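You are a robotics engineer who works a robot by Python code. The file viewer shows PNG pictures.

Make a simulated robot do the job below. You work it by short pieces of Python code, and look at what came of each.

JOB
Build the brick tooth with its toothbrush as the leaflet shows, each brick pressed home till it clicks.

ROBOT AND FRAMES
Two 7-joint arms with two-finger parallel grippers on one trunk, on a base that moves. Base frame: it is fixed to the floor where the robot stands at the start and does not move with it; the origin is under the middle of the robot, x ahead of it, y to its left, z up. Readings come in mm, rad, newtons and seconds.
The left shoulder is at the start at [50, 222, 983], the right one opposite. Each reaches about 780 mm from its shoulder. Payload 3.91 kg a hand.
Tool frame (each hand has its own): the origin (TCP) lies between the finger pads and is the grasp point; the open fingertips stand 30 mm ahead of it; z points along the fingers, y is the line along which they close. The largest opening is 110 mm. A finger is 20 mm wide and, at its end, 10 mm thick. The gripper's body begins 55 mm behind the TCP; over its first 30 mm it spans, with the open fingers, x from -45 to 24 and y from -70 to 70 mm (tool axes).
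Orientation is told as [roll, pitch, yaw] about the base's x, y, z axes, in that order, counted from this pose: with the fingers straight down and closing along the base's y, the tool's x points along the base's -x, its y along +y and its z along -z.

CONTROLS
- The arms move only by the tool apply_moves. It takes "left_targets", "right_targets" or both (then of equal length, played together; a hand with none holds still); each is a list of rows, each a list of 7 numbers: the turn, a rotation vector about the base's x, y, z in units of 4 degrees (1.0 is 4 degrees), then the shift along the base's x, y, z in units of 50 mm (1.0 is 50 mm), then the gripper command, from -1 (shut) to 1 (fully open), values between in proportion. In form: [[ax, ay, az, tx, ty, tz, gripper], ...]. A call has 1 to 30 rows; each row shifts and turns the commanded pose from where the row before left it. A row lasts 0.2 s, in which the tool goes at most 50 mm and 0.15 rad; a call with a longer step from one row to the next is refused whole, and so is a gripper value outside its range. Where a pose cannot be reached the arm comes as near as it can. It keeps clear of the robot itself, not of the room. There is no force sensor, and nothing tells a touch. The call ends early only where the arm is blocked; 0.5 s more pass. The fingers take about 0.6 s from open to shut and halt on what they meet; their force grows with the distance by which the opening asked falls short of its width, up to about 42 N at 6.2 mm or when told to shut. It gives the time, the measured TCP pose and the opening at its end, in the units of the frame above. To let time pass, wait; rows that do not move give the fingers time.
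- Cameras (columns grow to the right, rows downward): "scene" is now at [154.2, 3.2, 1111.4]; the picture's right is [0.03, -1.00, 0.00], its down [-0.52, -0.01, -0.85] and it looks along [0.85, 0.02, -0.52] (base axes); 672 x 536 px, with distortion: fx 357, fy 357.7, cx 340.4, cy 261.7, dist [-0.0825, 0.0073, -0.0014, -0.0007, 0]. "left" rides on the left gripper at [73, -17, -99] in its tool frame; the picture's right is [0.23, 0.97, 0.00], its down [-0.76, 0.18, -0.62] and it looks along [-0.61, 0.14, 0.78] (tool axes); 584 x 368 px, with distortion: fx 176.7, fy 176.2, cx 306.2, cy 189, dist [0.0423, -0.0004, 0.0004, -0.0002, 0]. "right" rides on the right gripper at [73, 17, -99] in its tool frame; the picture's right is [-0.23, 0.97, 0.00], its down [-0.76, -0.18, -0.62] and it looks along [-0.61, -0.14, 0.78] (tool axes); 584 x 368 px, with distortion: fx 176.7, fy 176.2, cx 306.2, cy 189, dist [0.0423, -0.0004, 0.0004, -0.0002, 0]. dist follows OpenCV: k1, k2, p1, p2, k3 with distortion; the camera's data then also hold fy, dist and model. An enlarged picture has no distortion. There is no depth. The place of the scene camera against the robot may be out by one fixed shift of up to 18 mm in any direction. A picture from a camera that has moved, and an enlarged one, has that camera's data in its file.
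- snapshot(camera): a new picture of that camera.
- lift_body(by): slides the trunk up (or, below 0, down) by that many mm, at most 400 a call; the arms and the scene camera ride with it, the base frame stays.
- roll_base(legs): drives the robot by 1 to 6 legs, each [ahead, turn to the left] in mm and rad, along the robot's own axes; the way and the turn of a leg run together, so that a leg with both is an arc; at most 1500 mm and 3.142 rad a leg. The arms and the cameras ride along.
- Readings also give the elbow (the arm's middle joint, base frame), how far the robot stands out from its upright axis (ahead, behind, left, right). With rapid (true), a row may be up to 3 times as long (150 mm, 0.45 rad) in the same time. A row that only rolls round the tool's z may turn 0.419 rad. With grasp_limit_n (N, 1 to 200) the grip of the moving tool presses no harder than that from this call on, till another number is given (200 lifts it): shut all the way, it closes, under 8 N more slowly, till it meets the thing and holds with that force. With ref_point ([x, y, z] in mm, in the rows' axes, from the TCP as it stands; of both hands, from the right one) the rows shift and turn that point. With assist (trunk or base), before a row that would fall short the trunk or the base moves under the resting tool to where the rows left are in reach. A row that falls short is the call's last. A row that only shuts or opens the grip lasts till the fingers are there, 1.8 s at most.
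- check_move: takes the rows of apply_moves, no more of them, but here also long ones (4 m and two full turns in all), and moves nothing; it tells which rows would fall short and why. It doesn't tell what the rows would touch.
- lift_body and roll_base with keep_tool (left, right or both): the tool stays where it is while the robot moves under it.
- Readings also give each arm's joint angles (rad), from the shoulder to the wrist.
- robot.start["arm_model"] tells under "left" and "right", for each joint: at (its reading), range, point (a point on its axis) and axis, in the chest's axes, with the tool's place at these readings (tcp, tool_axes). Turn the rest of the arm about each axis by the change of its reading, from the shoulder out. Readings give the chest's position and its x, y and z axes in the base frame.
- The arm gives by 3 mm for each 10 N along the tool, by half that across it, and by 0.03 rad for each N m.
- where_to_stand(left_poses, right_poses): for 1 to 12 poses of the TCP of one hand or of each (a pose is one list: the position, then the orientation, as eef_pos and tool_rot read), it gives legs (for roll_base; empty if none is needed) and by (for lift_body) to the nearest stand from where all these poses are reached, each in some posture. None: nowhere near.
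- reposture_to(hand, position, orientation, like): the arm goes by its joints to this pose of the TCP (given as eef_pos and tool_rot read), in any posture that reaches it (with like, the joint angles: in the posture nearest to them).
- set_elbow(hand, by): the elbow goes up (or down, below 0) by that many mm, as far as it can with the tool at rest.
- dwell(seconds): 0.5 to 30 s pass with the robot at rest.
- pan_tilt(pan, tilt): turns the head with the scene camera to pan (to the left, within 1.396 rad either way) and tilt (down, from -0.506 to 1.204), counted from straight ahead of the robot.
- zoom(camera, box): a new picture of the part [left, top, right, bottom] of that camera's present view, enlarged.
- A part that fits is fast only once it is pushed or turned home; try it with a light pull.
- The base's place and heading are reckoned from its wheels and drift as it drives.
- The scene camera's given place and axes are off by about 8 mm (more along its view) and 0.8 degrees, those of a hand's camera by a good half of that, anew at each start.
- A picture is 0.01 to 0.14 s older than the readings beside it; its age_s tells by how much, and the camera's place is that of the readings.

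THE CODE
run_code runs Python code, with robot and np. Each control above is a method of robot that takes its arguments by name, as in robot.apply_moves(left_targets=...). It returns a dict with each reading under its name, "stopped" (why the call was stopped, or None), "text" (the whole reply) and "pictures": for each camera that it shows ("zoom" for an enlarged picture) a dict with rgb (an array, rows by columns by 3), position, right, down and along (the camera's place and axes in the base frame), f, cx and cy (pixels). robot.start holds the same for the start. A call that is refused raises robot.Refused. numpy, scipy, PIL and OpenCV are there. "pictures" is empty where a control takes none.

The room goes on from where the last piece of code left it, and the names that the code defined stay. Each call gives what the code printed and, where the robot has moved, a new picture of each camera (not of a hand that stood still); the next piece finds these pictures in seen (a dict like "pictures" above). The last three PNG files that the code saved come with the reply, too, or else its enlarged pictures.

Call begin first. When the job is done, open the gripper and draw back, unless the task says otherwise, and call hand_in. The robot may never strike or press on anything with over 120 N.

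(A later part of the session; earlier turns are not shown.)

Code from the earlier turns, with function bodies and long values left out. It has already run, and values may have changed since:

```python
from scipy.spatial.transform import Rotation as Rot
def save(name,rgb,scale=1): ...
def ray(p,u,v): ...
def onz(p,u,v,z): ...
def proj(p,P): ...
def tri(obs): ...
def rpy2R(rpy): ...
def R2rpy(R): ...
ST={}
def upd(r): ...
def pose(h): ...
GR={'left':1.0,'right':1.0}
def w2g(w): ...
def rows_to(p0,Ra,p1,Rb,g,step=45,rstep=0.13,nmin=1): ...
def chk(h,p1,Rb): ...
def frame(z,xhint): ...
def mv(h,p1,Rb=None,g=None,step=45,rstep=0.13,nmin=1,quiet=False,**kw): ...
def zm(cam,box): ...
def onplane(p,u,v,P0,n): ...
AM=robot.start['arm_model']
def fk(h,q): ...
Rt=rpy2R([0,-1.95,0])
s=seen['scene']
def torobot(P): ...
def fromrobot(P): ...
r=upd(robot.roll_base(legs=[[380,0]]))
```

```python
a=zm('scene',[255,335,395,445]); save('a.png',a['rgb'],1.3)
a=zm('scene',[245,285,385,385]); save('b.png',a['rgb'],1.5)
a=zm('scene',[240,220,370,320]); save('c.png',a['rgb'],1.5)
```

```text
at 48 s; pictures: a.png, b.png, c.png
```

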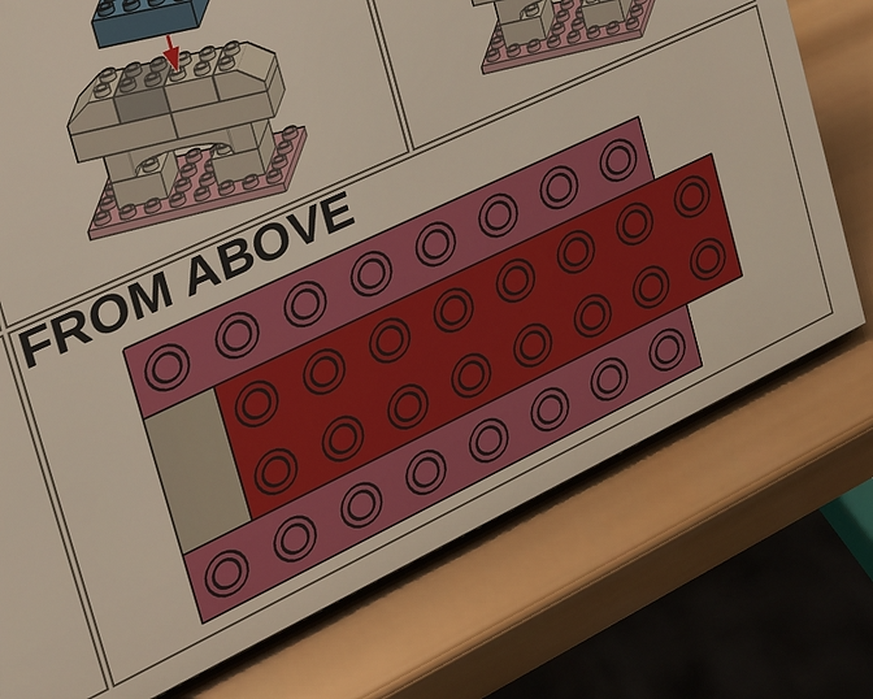

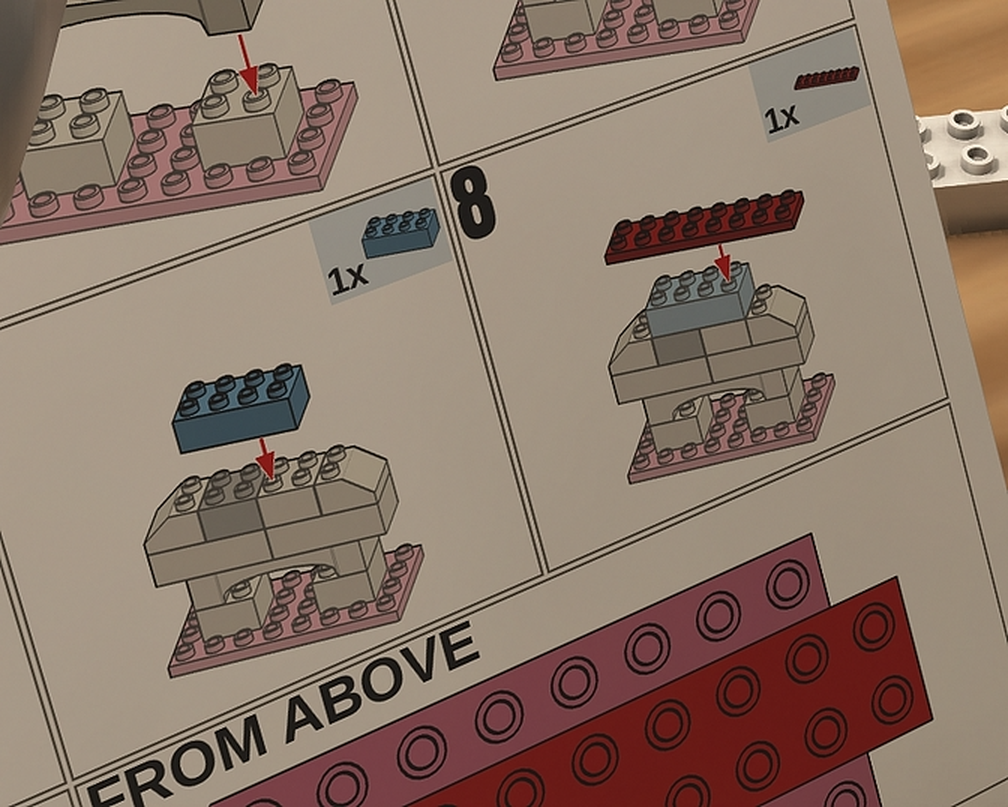

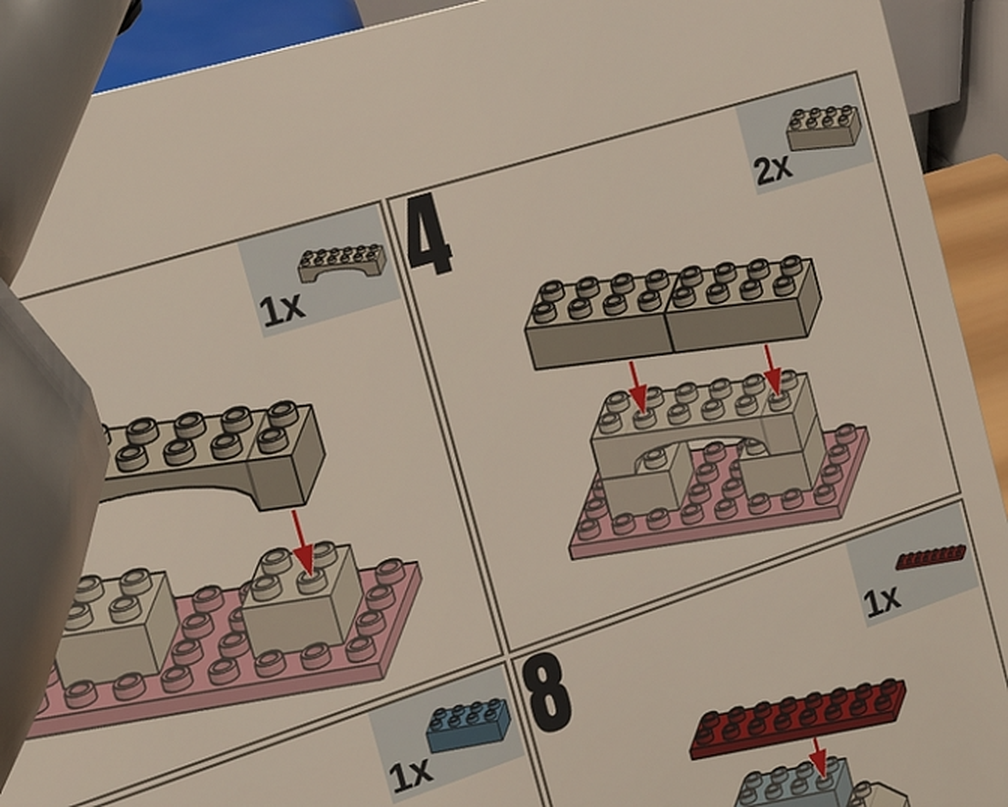

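```python
r=upd(robot.roll_base(legs=[[0,0.11],[470,0],[0,-0.11]])); print(r['stopped'],ST['robot x, y, heading'])
upd(robot.pan_tilt(pan=1.2,tilt=0.75))
```

```text
None [968.6, -608.5, -0.139]
at 53 s; pictures: scene, right, left
```

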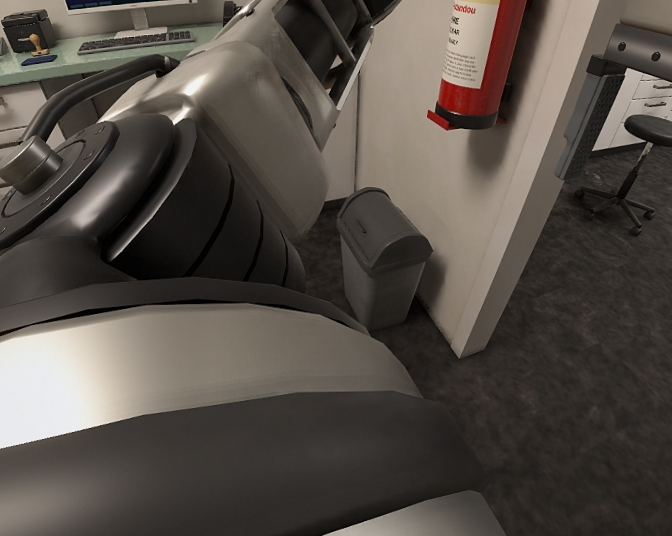

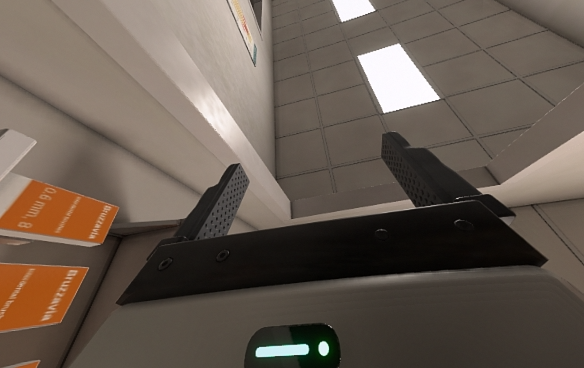

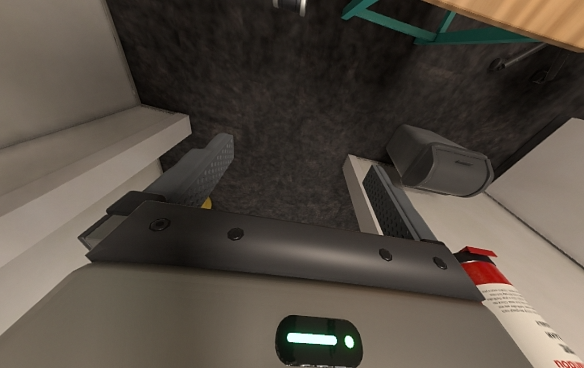

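```python
from scipy.optimize import least_squares
def ik_all(h,P,R,chestz,n=40,seed=0):
    # P,R in robot frame
    rng=np.random.default_rng(seed); lo,hi=np.array(AM[h]['range']).T; out=[]
    for i in range(n):
        q0=lo+(hi-lo)*(0.1+0.8*rng.random(7))
        def f(q):
            p,Rq,_=fk(h,q); return np.r_[(p+[0,0,chestz]-P)/200,Rot.from_matrix(Rq@R.T).as_rotvec()]
        s=least_squares(f,q0,bounds=(lo+0.02,hi-0.02),max_nfev=40)
        if s.cost<1e-6: out.append((s.x,fk(h,s.x)[2][3]+[0,0,chestz]))
    return out
np.set_printoptions(suppress=True,precision=3,linewidth=150)
for nm,P in [('slope2',(1075,-240,735)),('w2',(1060,-108,735)),('w1',(1030,-5,735)),('leafTopFar',(945,-125,968)),('leafBotFar',(925,-280,697))]:
    print(nm,torobot(P).round())
for P in [(60,400,735),(20,520,735),(-20,620,735),(-60,720,735)]:
    sol=ik_all('left',np.array(P),rpy2R([0,0,1.0]),1030,n=16)
    print(P)
    for q,e in sorted(sol,key=lambda t:t[1][0]): print('  ',q.round(2),e.round())
```

```text
slope2 [ 54. 380. 735.]
w2 [ 21. 508. 735.]
w1 [-23. 606. 735.]
leafTopFar [-90. 476. 968.]
leafBotFar [-89. 319. 697.]
(60, 400, 735)
(20, 520, 735)
   [ 0.66  2.38 -1.9   2.14 -1.34  0.43 -2.65] [ -79.  442. 1185.]
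   [ 0.62  2.37 -1.89  2.14  1.84 -0.4   0.47] [ -71.  444. 1188.]
   [ 0.6   2.36 -1.88  2.14  1.86 -0.38  0.46] [ -67.  445. 1190.]
   [2.95 0.88 1.54 2.14 1.05 0.26 1.51] [  83.  464. 1201.]
   [-0.25  2.26 -1.58  2.14  1.12  0.29  1.46] [  92.  464. 1199.]
   [ 2.89  0.88  1.56  2.14 -2.01 -0.29 -1.69] [  94.  464. 1199.]
   [ 2.88  0.88  1.56  2.14 -2.   -0.29 -1.7 ] [  95.  464. 1198.]
   [ 2.17  0.82  1.83  2.14 -1.57 -0.77 -1.9 ] [ 210.  453. 1132.]
   [0.72 0.36 1.91 2.14 2.25 1.98 1.65] [225. 345. 822.]
(-20, 620, 735)
   [ 1.48  2.52 -1.94  1.7  -1.54  1.14 -2.98] [-180.  412. 1044.]
   [ 0.63  2.25 -1.96  1.7   2.5  -0.53 -0.26] [ -58.  465. 1166.]
   [-0.16  2.11 -1.74  1.7  -2.5  -0.53 -1.23] [  68.  487. 1166.]
   [ 2.94  1.03  1.42  1.7  -2.45 -0.54 -1.27] [  74.  488. 1164.]
   [2.67 1.05 1.52 1.7  0.95 0.65 1.7 ] [ 109.  490. 1148.]
   [ 0.51  0.63  1.94  1.7  -0.77 -1.97 -1.33] [155. 413. 826.]
   [-1.02  2.11 -1.4   1.7  -1.82 -0.91 -1.61] [ 169.  487. 1098.]
(-60, 720, 735)
   [ 1.89  2.37 -1.81  1.1   1.37 -1.45 -0.23] [-137.  444.  962.]
   [ 1.04  2.12 -2.15  1.1   2.48 -0.9  -0.45] [ -77.  485. 1092.]
   [2.95 1.3  1.24 1.1  0.68 0.9  2.01] [  55.  514. 1091.]
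   [-0.36  1.83 -1.82  1.1  -2.36 -0.93 -1.18] [  66.  515. 1085.]
   [2.65 1.32 1.39 1.1  0.85 0.96 1.93] [  72.  515. 1080.]
   [ 2.23  1.33  1.63  1.1  -2.08 -1.04 -1.28] [  92.  516. 1061.]
   [-0.99  1.82 -1.47  1.1  -2.05 -1.06 -1.29] [  95.  516. 1058.]
   [ 2.15  1.33  1.67  1.1  -2.05 -1.06 -1.29] [  95.  516. 1057.]
   [-1.04  1.82 -1.44  1.1  -2.02 -1.07 -1.3 ] [  97.  516. 1055.]
at 53 s; pictures: none, as the robot has not moved
```

```python
def Ry(yaw): return rpy2R([0,0,yaw])
def hd(): return ST['robot x, y, heading'][2]
def elb(h): print('  elbow(robot)',torobot(ST[h+'_elbow']).round(),'q',np.round(ST[h+'_joint angles'],2),'chest z',ST['chest position'][2])
P=fromrobot((280,420,1020)); print(chk('left',P,Ry(hd()+0.7)))
mv('left',P,Ry(hd()+0.7)); elb('left')
P=fromrobot((170,480,920)); print(chk('left',P,Ry(hd()+1.4)))
```

```text
every row is in reach
left at [1304.6 -230.9 1019.1] err [ 0.5  0.5 -0.9] rot err [ 0.    -0.002 -0.005] w 110.0 t 54.8
  elbow(robot) [  38.  518. 1080.] q [ 1.92  1.68 -1.43  2.09 -1.35  2.   -1.99] chest z 1084.4
every row is in reach
at 55 s; pictures: scene, left
```

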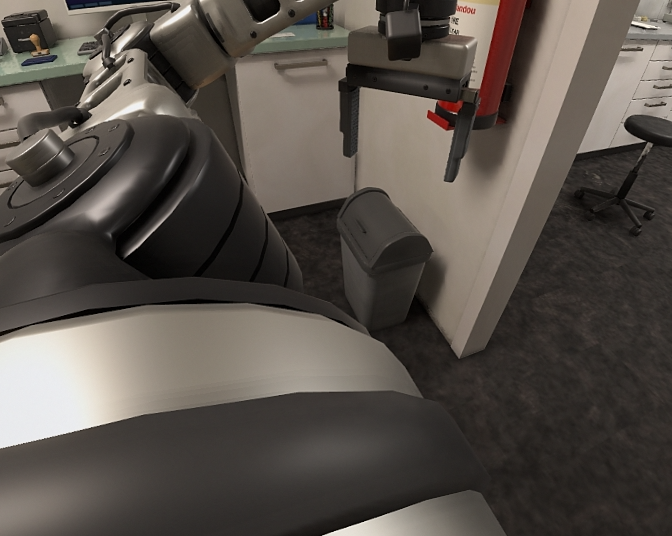

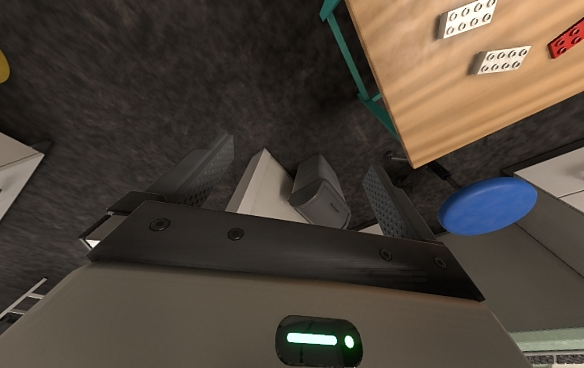

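```python
r=upd(robot.set_elbow(hand='left',by=200)); elb('left')
mv('left',fromrobot((220,450,980)),Ry(hd()+1.0)); elb('left')
```

```text
elbow(robot) [  -1.  440. 1277.] q [ 0.35  2.33 -0.4   2.09 -0.92  1.28 -2.31] chest z 1081.7
left at [1249.6 -192.9  979.9] err [ 0.8  0.5 -0.1] rot err [ 0.002 -0.001  0.007] w 110.0 t 58.6
  elbow(robot) [ -56.  440. 1253.] q [ 0.64  2.35 -0.78  2.21 -1.06  1.25 -2.1 ] chest z 1083.4
at 59 s; pictures: scene, left
```

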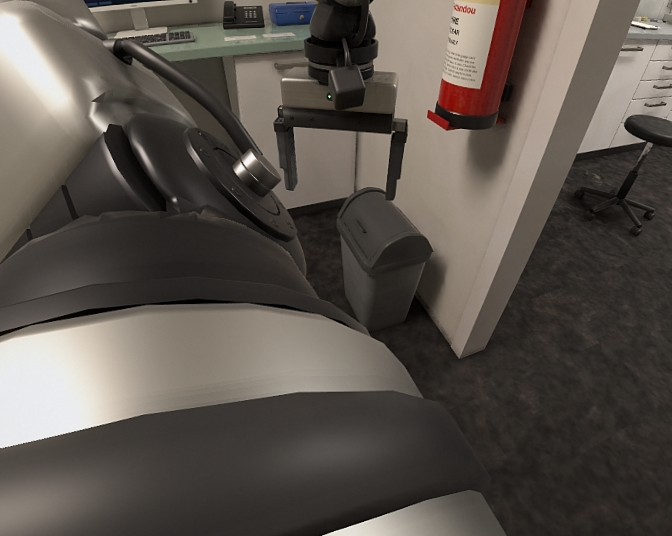

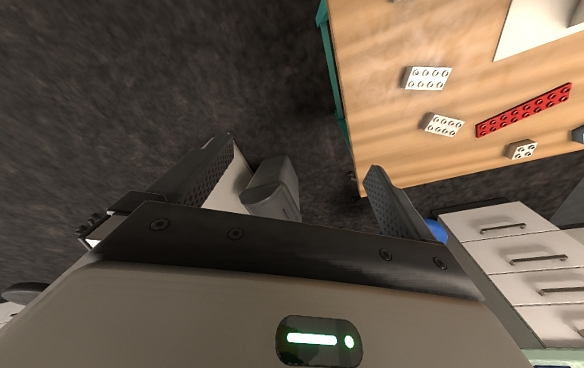

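```python
A1=seen['left']
P=fromrobot((170,500,880)); print(chk('left',P,Ry(hd()+1.3)))
mv('left',P,Ry(hd()+1.3)); elb('left')
A2=robot.snapshot(camera='left')['pictures']['left']; save('a.png',A2['rgb'],2)
```

```text
every row is in reach
left at [1204.  -135.   880.7] err [-2.2  2.   0.7] rot err [-0.001 -0.003 -0.005] w 110.0 t 59.6
  elbow(robot) [ -59.  447. 1241.] q [ 0.65  2.33 -1.24  2.19 -1.25  0.91 -1.99] chest z 1083.4
at 60 s; pictures: scene, left, a.png
```

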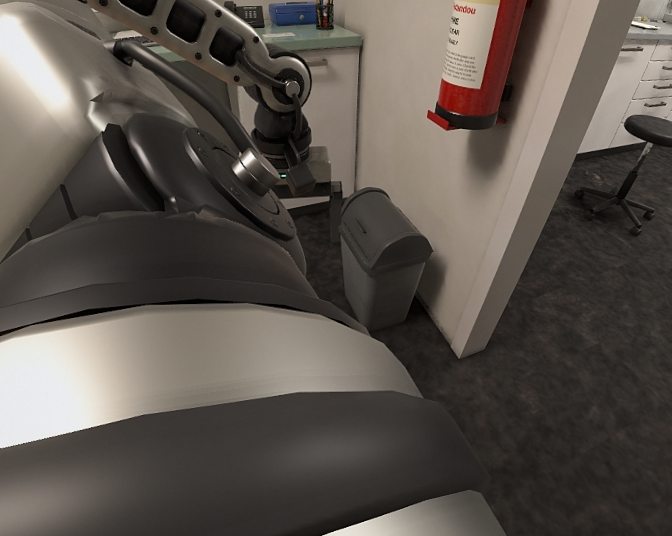

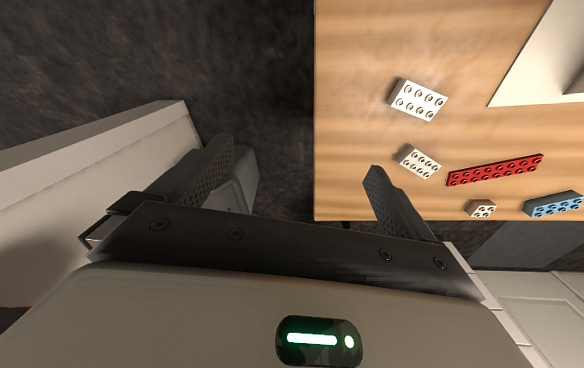

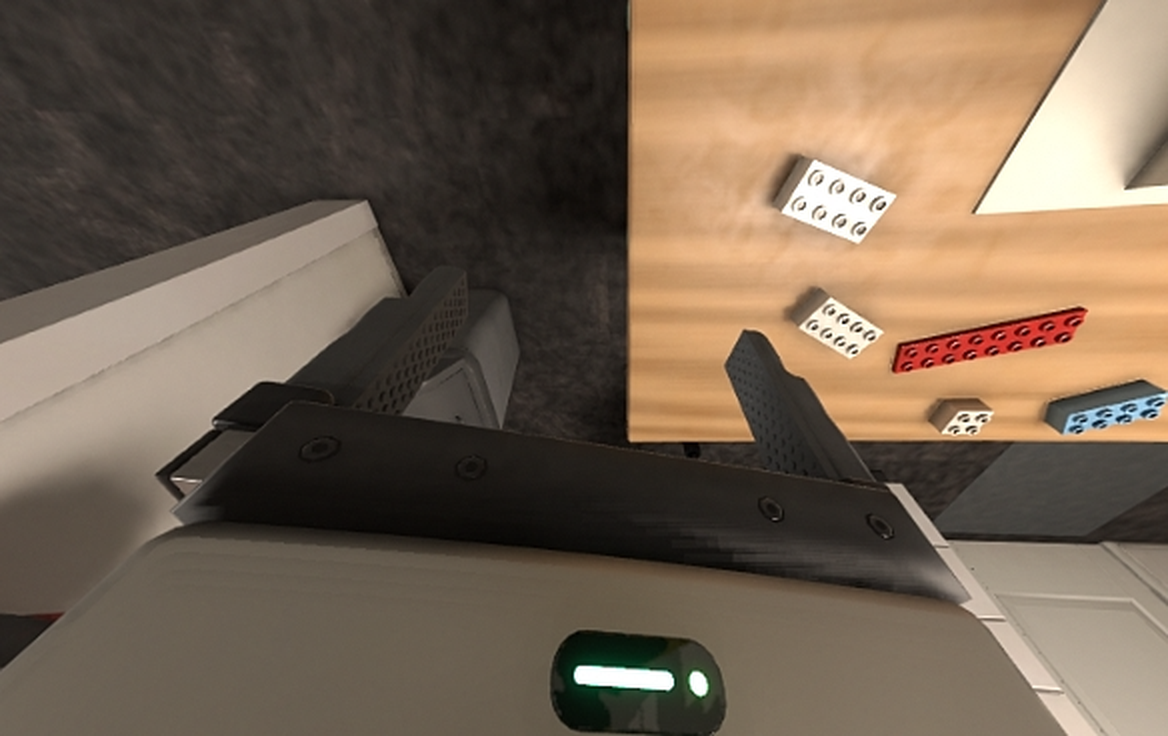

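```python
Z1=zm('left',[370,68,468,130]); save('a.png',Z1['rgb'],2)
Z2=zm('left',[372,132,470,194]); save('b.png',Z2['rgb'],2)
print(Z1['f'],Z1['rgb'].shape)
print({a:b for a,b in Z1.items() if a!='rgb'}); print({a:b for a,b in A2.items() if a!='rgb'})
for uv in [(315,220),(315,5),(487,106),(583,101),(552,0)]: print(torobot(onz(A2,*uv,695)).round())
```

```text
1070.4 (372, 584, 3)
{'position': array([1190.1, -209.8,  980.1]), 'right': array([-0.983,  0.182, -0.003]), 'down': array([0.141, 0.769, 0.623]), 'along': array([ 0.116,  0.612, -0.782]), 'f': 1070.4, 'cx': -370.0, 'cy': 718.1, 'age_s': 0.043}
{'position': array([1190.1, -209.8,  980.1]), 'right': array([-0.983,  0.182, -0.003]), 'down': array([0.141, 0.769, 0.623]), 'along': array([ 0.116,  0.612, -0.782]), 'f': 176.7, 'cx': 306.2, 'cy': 189.0, 'fy': 176.2, 'dist': array([ 0.042, -0.   ,  0.   , -0.   ,  0.   ]), 'model': 'radial', 'age_s': 0.043}
[158. 748. 695.]
[154. 393. 695.]
[-93. 510. 695.]
[-213.  513.  695.]
[-94. 409. 695.]
at 60 s; pictures: a.png, b.png
```

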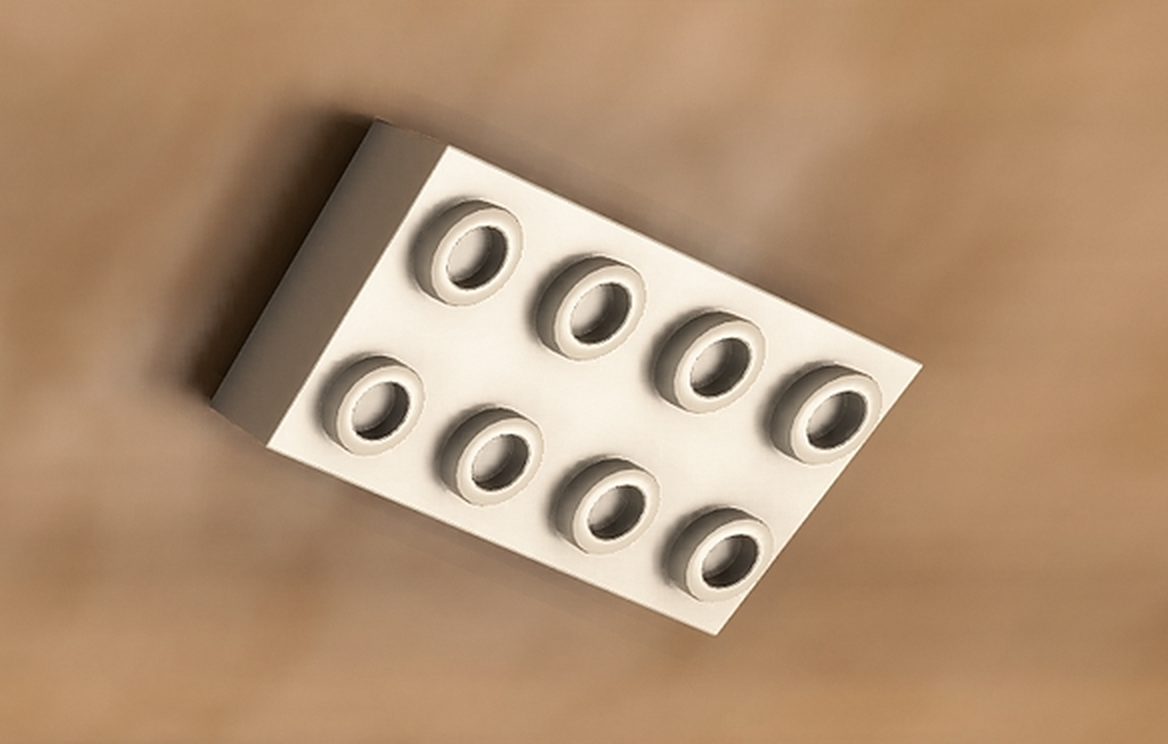

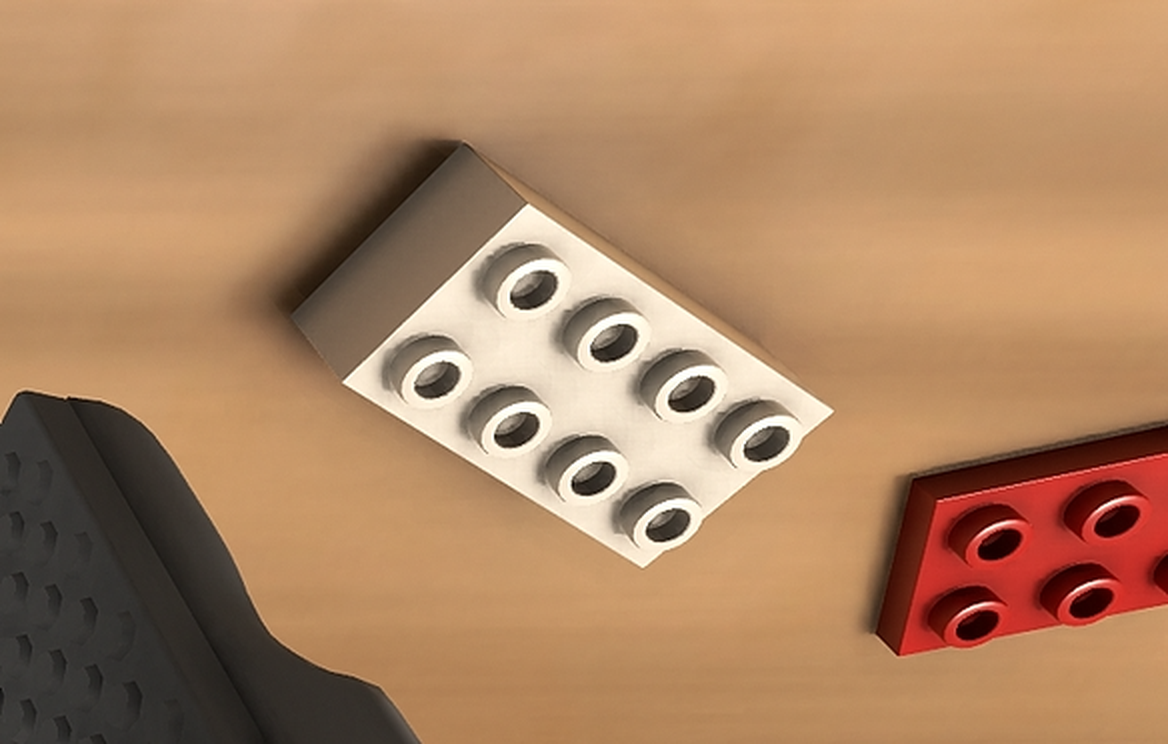

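```python
def up(uv,s=2): return ((uv[0]+0.5)/s-0.5,(uv[1]+0.5)/s-0.5)
def rect(p,uvs,z,s=2):
    P=np.array([onz(p,*up(uv,s),z) for uv in uvs])
    d=[np.linalg.norm(P[(i+1)%4]-P[i]) for i in range(4)]
    ax=(P[1]-P[0])+(P[2]-P[3])
    return P.mean(0),np.arctan2(ax[1],ax[0]),np.round(d,1)
for z in (710,714,718):
    print(z,rect(Z1,[(448,145),(923,364),(717,635),(267,445)],z),rect(Z2,[(527,203),(834,411),(644,569),(343,382)],z))
c2=rect(Z1,[(448,145),(923,364),(717,635),(267,445)],714); c1=rect(Z2,[(527,203),(834,411),(644,569),(343,382)],714)
print(torobot(c2[0]),c2[1]-hd(),torobot(c1[0]),c1[1]-hd())
# height of brick
def zof(p,uv,XY):
    o,d=ray(p,*uv); t=((XY-o[:2])@d[:2])/(d[:2]@d[:2]); return o[2]+t*d[2]
T=onz(Z1,*up((448,145)),714); print(zof(Z1,up((375,119)),T[:2]))
T=onz(Z1,*up((267,445)),714); print(zof(Z1,up((211,405)),T[:2]))
T=onz(Z2,*up((527,203)),714); print(zof(Z2,up((463,141)),T[:2]))
print(tri([(A1,428,77.5),(A2,419.5,99.5)]))
```

```text
710 (array([1049.855, -121.439,  710.   ]), np.float64(2.6202258450680143), array([65.8, 32.5, 65.9, 32.3])) (array([1025.939,  -15.622,  710.   ]), np.float64(2.4352447388650074), array([66. , 32.6, 66.1, 32.4]))
714 (array([1051.932, -122.748,  714.   ]), np.float64(2.6202258450680134), array([64.8, 32. , 64.9, 31.8])) (array([1028.371,  -18.498,  714.   ]), np.float64(2.4352447388650065), array([65.1, 32.1, 65.1, 31.9]))
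718 (array([1054.009, -124.056,  718.   ]), np.float64(2.6202258450680143), array([63.8, 31.5, 64. , 31.4])) (array([1030.802,  -21.374,  718.   ]), np.float64(2.4352447388650074), array([64.1, 31.7, 64.1, 31.4]))
[ 15.212 492.712 714.   ] 2.7592258450680136 [-22.566 592.692 714.   ] 2.5742447388650067
694.5871532789138
695.1411845438822
694.4906699583499
[1056.856 -128.616  725.299]
at 60 s; pictures: none, as the robot has not moved
```

```python
c=np.array([1054,-124,0.]); yaw=2.62
print(chk('left',c+[0,0,800],Ry(yaw)))
mv('left',fromrobot((120,495,880)),Ry(yaw),g=w2g(60)); elb('left')
mv('left',c+[0,0,800],Ry(yaw)); elb('left')
A3=robot.snapshot(camera='left')['pictures']['left']; save('a.png',A3['rgb'],2)
```

```text
every row is in reach
left at [1156.1 -136.7  878.7] err [ 0.1 -1.7 -1.3] rot err [-0.    -0.001  0.006] w 59.8 t 62.4
  elbow(robot) [ -43.  413. 1294.] q [ 0.44  2.51 -1.34  2.27 -1.08  0.64 -0.75] chest z 1083.4
left at [1056.9 -122.8  800. ] err [2.9 1.2 0. ] rot err [ 0.002 -0.    -0.005] w 59.8 t 63.5
  elbow(robot) [ -48.  436. 1265.] q [ 0.47  2.4  -1.85  2.24 -1.3   0.28 -0.88] chest z 1083.4
at 63 s; pictures: scene, left, a.png
```

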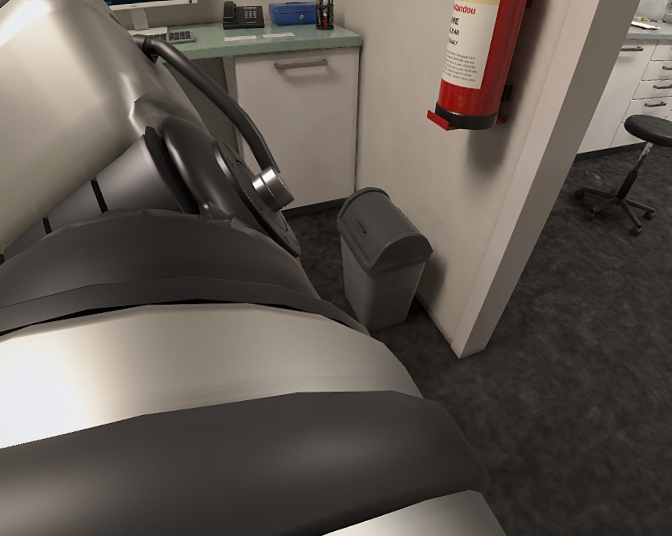

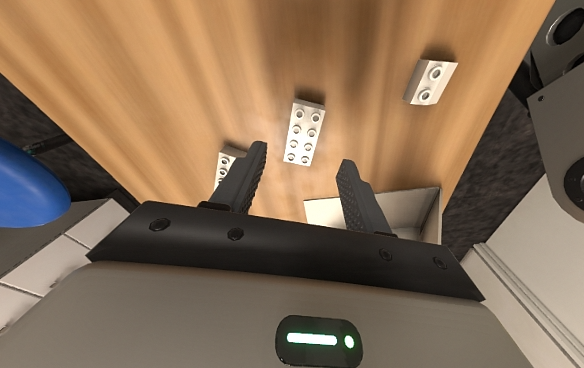

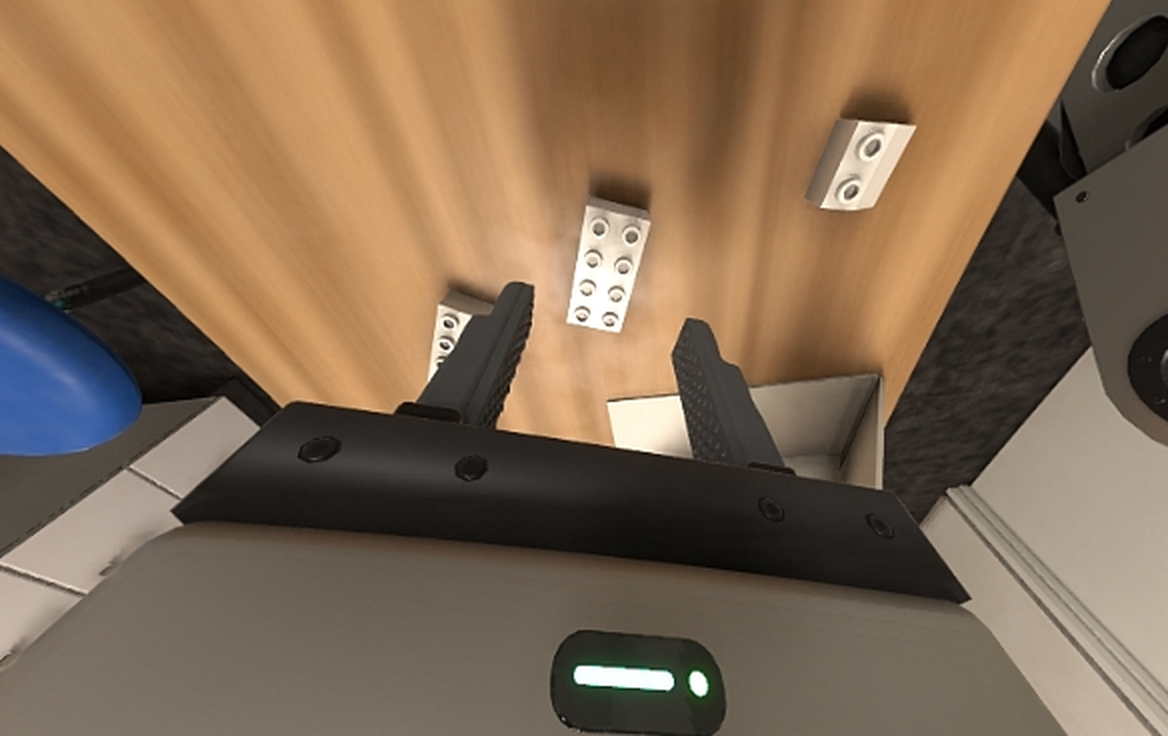

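```python
Z3=zm('left',[258,95,356,170]); save('a.png',Z3['rgb'],2)
Z4=zm('left',[382,50,480,112]); save('b.png',Z4['rgb'],2)
print(rect(A3,[(587,205),(567,322),(620,332),(648,218)],717))
```

```text
(array([1056.997, -119.216,  717.   ]), np.float64(2.630874151320591), array([64. , 31.7, 64.6, 29.6]))
at 63 s; pictures: a.png, b.png
```

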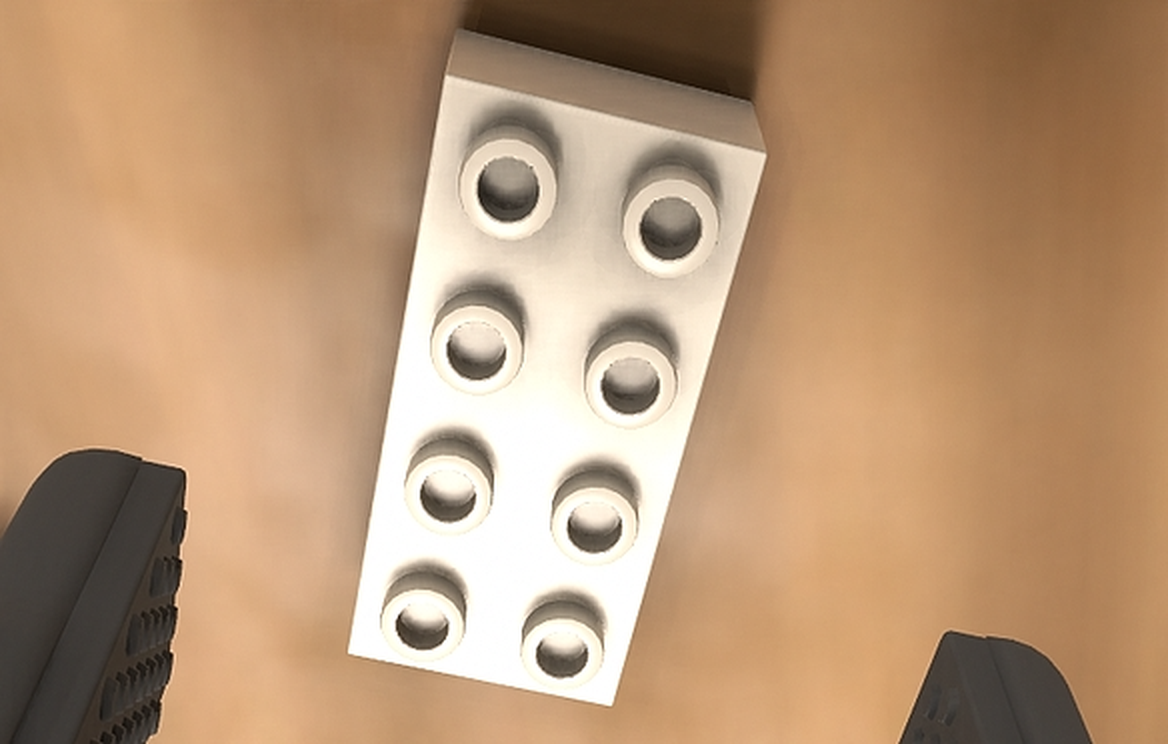

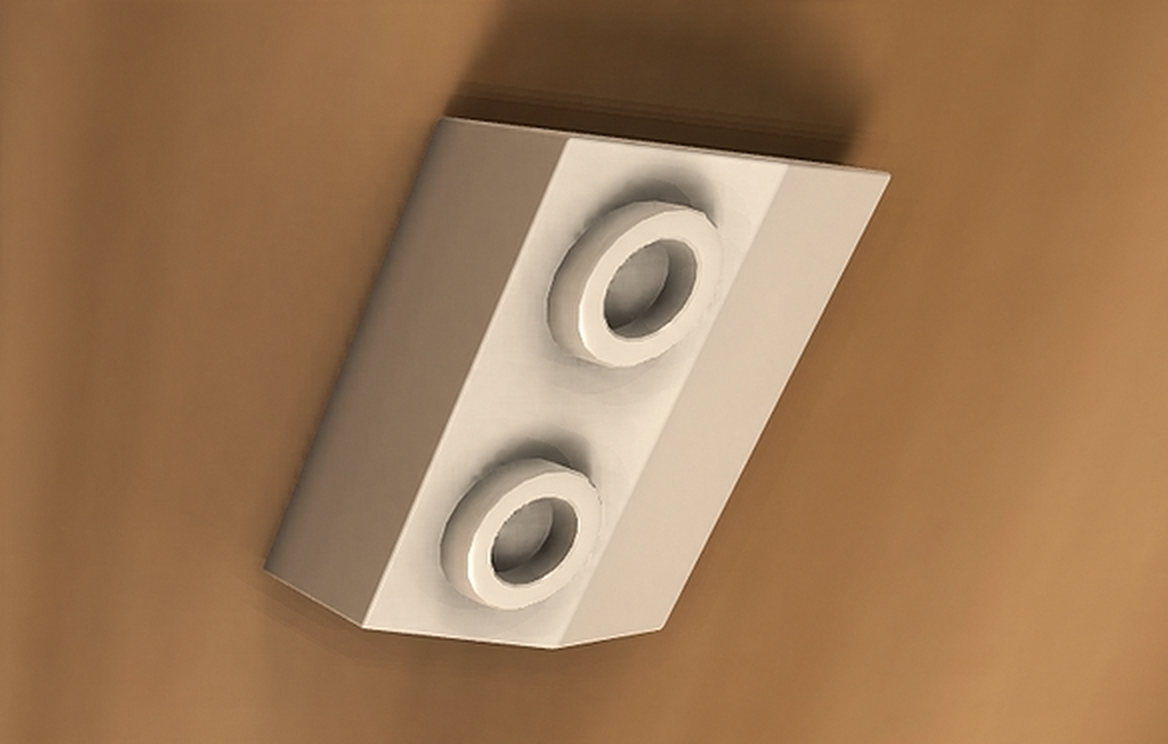

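```python
for z in (714,717,720):
    print(rect(Z3,[(446,75),(348,654),(613,707),(767,153)],z))
sl=rect(Z4,[(570,139),(789,165),(556,648),(364,626)],717.5); print(sl)
r=mv('left',(1056,-120.5,770),Ry(2.63)); elb('left')
r=mv('left',(1056,-120.5,738),Ry(2.63),step=20); elb('left')
Z5=zm('left',[235,105,375,215]); save('a.png',Z5['rgb'],2)
```

```text
(array([1054.942, -118.954,  714.   ]), np.float64(2.6201555125903395), array([64.9, 32.3, 65.1, 32.2]))
(array([1056.111, -119.386,  717.   ]), np.float64(2.6201555125903395), array([63.9, 31.8, 64. , 31.7]))
(array([1057.281, -119.818,  720.   ]), np.float64(2.62015551259034), array([62.8, 31.3, 63. , 31.1]))
(array([1069.636, -239.18 ,  717.5  ]), np.float64(-1.9653687867980802), array([15.9, 31.6, 15.8, 31.4]))
left at [1054.2 -121.1  770.2] err [-1.8 -0.6  0.2] rot err [-0.003  0.002 -0.002] w 59.8 t 64.3
  elbow(robot) [ -18.  460. 1247.] q [ 0.38  2.26 -1.86  2.19 -1.39  0.16 -0.74] chest z 1083.4
left at [1057.5 -121.2  739.1] err [ 1.5 -0.7  1.1] rot err [ 0.003 -0.001  0.005] w 59.8 t 65.1
  elbow(robot) [ -24.  478. 1211.] q [ 0.48  2.16 -1.94  2.14 -1.85  0.17 -0.28] chest z 1082.9
at 65 s; pictures: scene, left, a.png
```

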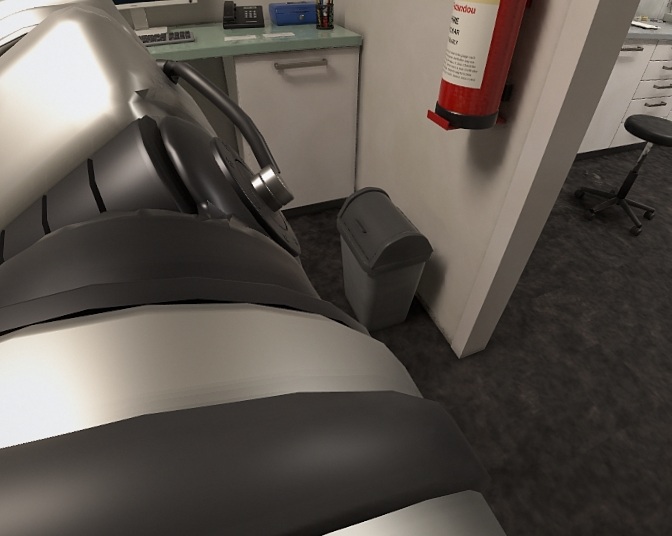

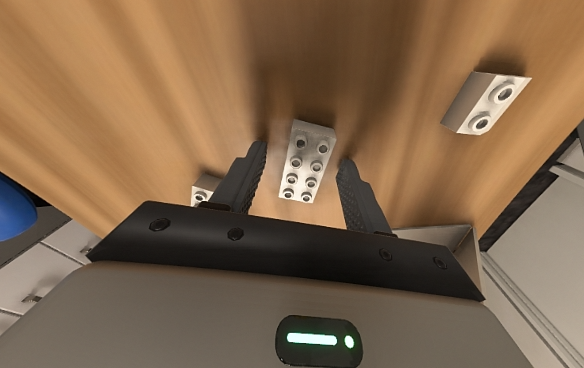

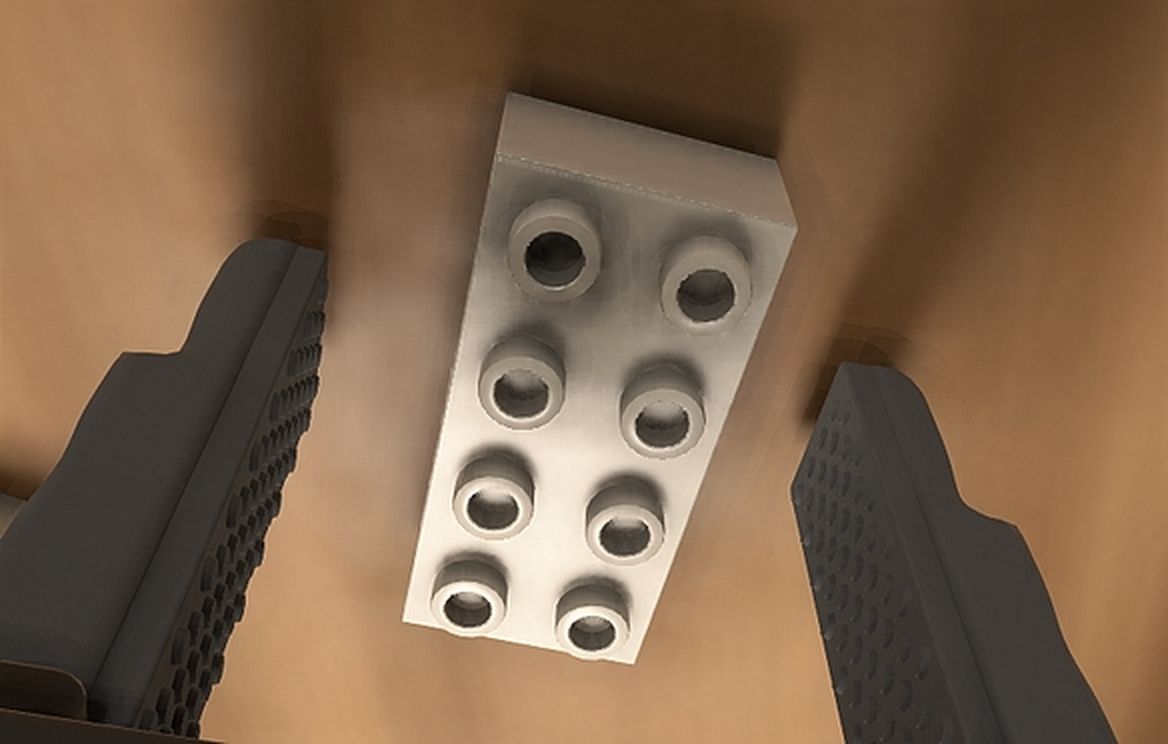

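```python
def grip(h,w=None,g=None,n=1,**kw):
    GR[h]=w2g(w) if g is None else g
    r=upd(robot.apply_moves(**{h+'_targets':[[0,0,0,0,0,0,GR[h]]]*n},**kw)); print('grip',ST[h+'_width'],ST[h+'_eef_pos'],r['stopped']); return r
def rel(h,dp=(0,0,0),rv=(0,0,0),step=45,rstep=0.13,nmin=1,hold=0,quiet=False,**kw):
    rows=rows_to(np.zeros(3),np.eye(3),np.array(dp,float),Rot.from_rotvec(rv).as_matrix(),GR[h],step,rstep,nmin)+[[0,0,0,0,0,0,GR[h]]]*hold
    r=upd(robot.apply_moves(**{h+'_targets':rows},**kw))
    if r['stopped']: print('STOPPED',r['stopped'])
    if not quiet: print(h,ST[h+'_eef_pos'],ST[h+'_tool_rot'],'w',ST[h+'_width'])
    return r
rel('left',(0,0,-3))
grip('left',g=-1,grasp_limit_n=20)
Z6=zm('left',[235,105,375,215]); save('a.png',Z6['rgb'],2)
rel('left',(0,0,55),step=25)
P=fromrobot((-42,700,790)); print(chk('left',P,Ry(2.63)))
mv('left',fromrobot((10,620,790)),Ry(2.63)); elb('left')
```

```text
left [1056.3, -121.7, 735.5] [-0.003, -0.001, 2.637] w 59.8
grip 30.7 [1056.4, -121.6, 735.6] None
left [1055.9, -122.2, 790.2] [-0.003, -0.001, 2.635] w 30.7
every row is in reach
left at [1064.8    3.4  790.4] err [ 0.4 -0.6  0.4] rot err [-0.002 -0.001 -0.003] w 30.7 t 70.0
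  elbow(robot) [ -86.  462. 1200.] q [ 0.84  2.27 -1.92  1.7  -1.    0.67 -1.32] chest z 1083.9
at 70 s; pictures: scene, left, a.png
```

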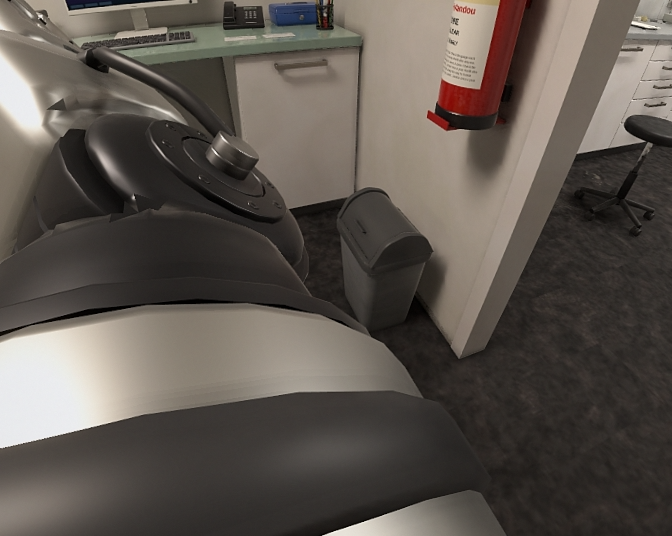

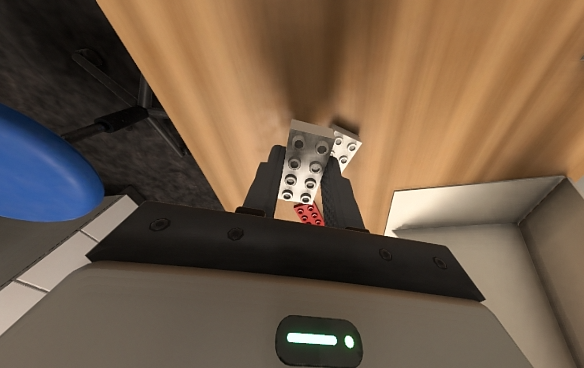

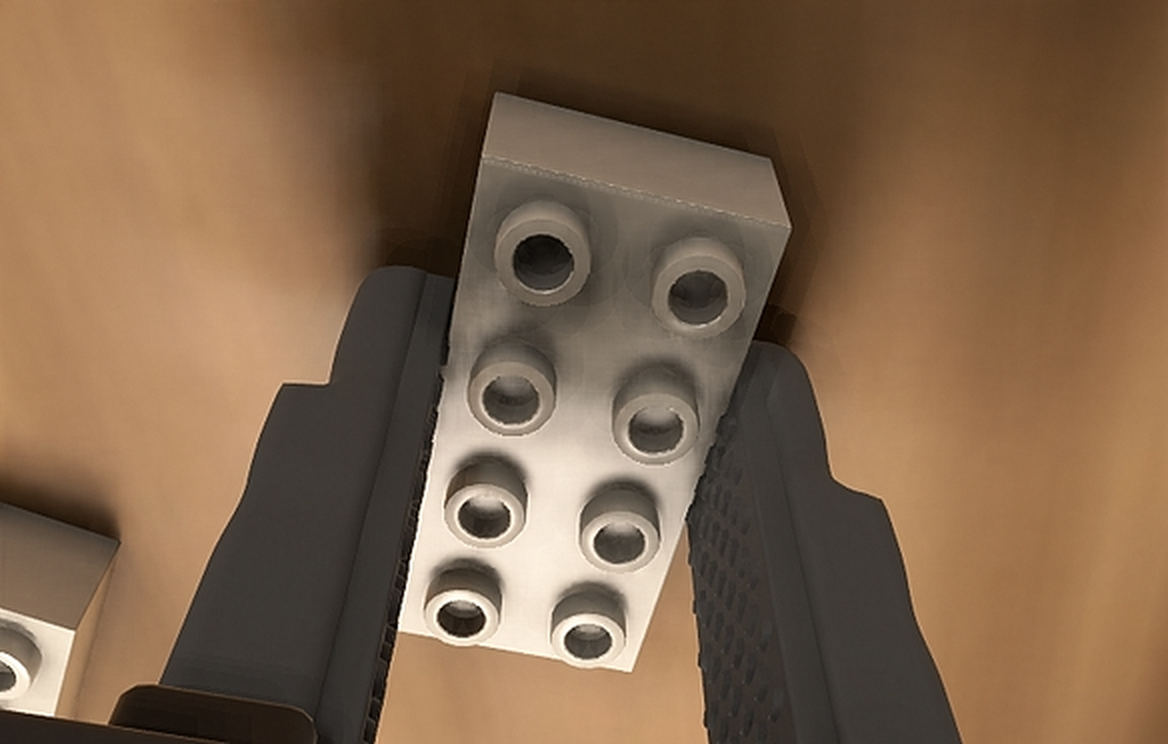

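```python
P=fromrobot((-42,695,790))
mv('left',P,Ry(2.63)); elb('left')
B1=robot.snapshot(camera='left')['pictures']['left']; save('a.png',B1['rgb'],2)
z=pose('left')[0][2]
rel('left',(0,0,750-z),step=25); elb('left')
```

```text
left at [1022.2   86.   789.8] err [-1.1  0.5 -0.2] rot err [-0.002 -0.001 -0.003] w 30.7 t 71.1
  elbow(robot) [ -93.  473. 1155.] q [ 1.07  2.2  -2.07  1.26 -0.86  0.88 -1.66] chest z 1083.9
left [1023.9, 87.9, 750.0] [0.001, 0.0, 2.627] w 30.7
  elbow(robot) [ -85.  481. 1126.] q [ 1.18  2.12 -2.22  1.2  -0.84  0.82 -1.68] chest z 1083.9
at 72 s; pictures: scene, left, a.png
```

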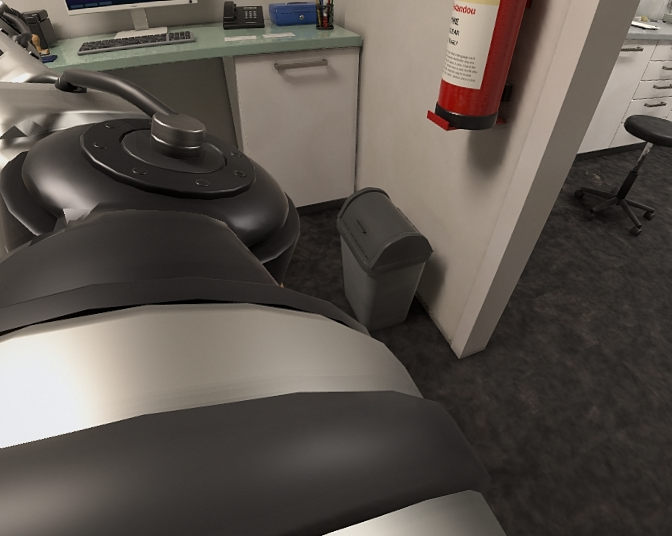

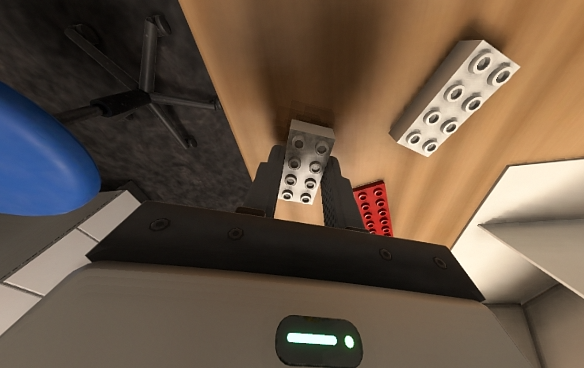

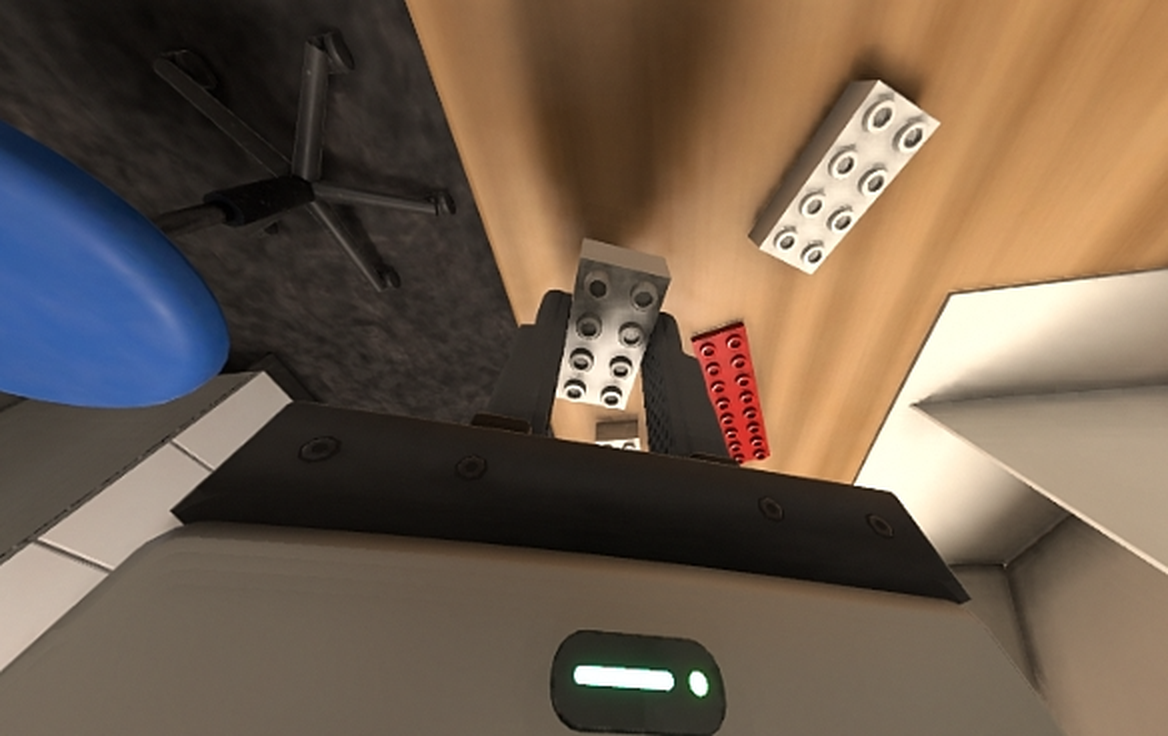

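```python
rel('left',(0,0,-14.6),step=8)
grip('left',w=56)
rel('left',(0,0,60),step=30); elb('left')
B2=robot.snapshot(camera='left')['pictures']['left']; save('a.png',B2['rgb'],2)
# slope: flat part centre and direction to the sloped side
d=np.array([np.cos(sl[1]),np.sin(sl[1]),0]); SC=sl[0]+8*d; print(SC,torobot(SC))
for yw in (sl[1]+np.pi,sl[1]+2*np.pi):
    print(yw)
    for z in (1083,1180):
        sol=ik_all('left',torobot([SC[0],SC[1],735]),Ry(yw-hd()),z,n=10)
        for q,e in sol: print('  ',z,q.round(2),e.round())
```

```text
left [1023.4, 88.6, 735.8] [0.001, 0.002, 2.627] w 30.7
grip 56.0 [1023.4, 88.4, 735.8] None
left [1022.8, 88.0, 795.7] [-0.001, 0.0, 2.627] w 56.0
  elbow(robot) [ -99.  469. 1155.] q [ 1.07  2.21 -2.05  1.27 -0.88  0.9  -1.64] chest z 1084.5
[1066.561 -246.566  717.5  ] [ 46.855 372.115 717.5  ]
1.1762238667917129
   1180 [-0.76  1.63 -0.85  2.22 -0.06 -0.61  2.97] [  61.  520. 1172.]
   1180 [-1.08  0.11  0.55  2.22  0.55 -1.27  0.94] [-202.  264. 1025.]
4.3178165203815055
   1180 [ 0.53  1.62 -2.1   2.22  0.   -0.61 -0.28] [  43.  520. 1173.]
   1180 [ 0.91 -0.09  2.47  2.22  2.67  1.42 -1.24] [276. 207. 986.]
   1180 [-1.08  0.11  0.55  2.22  0.55 -1.27 -2.19] [-202.  265. 1026.]
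at 74 s; pictures: scene, left, a.png
```

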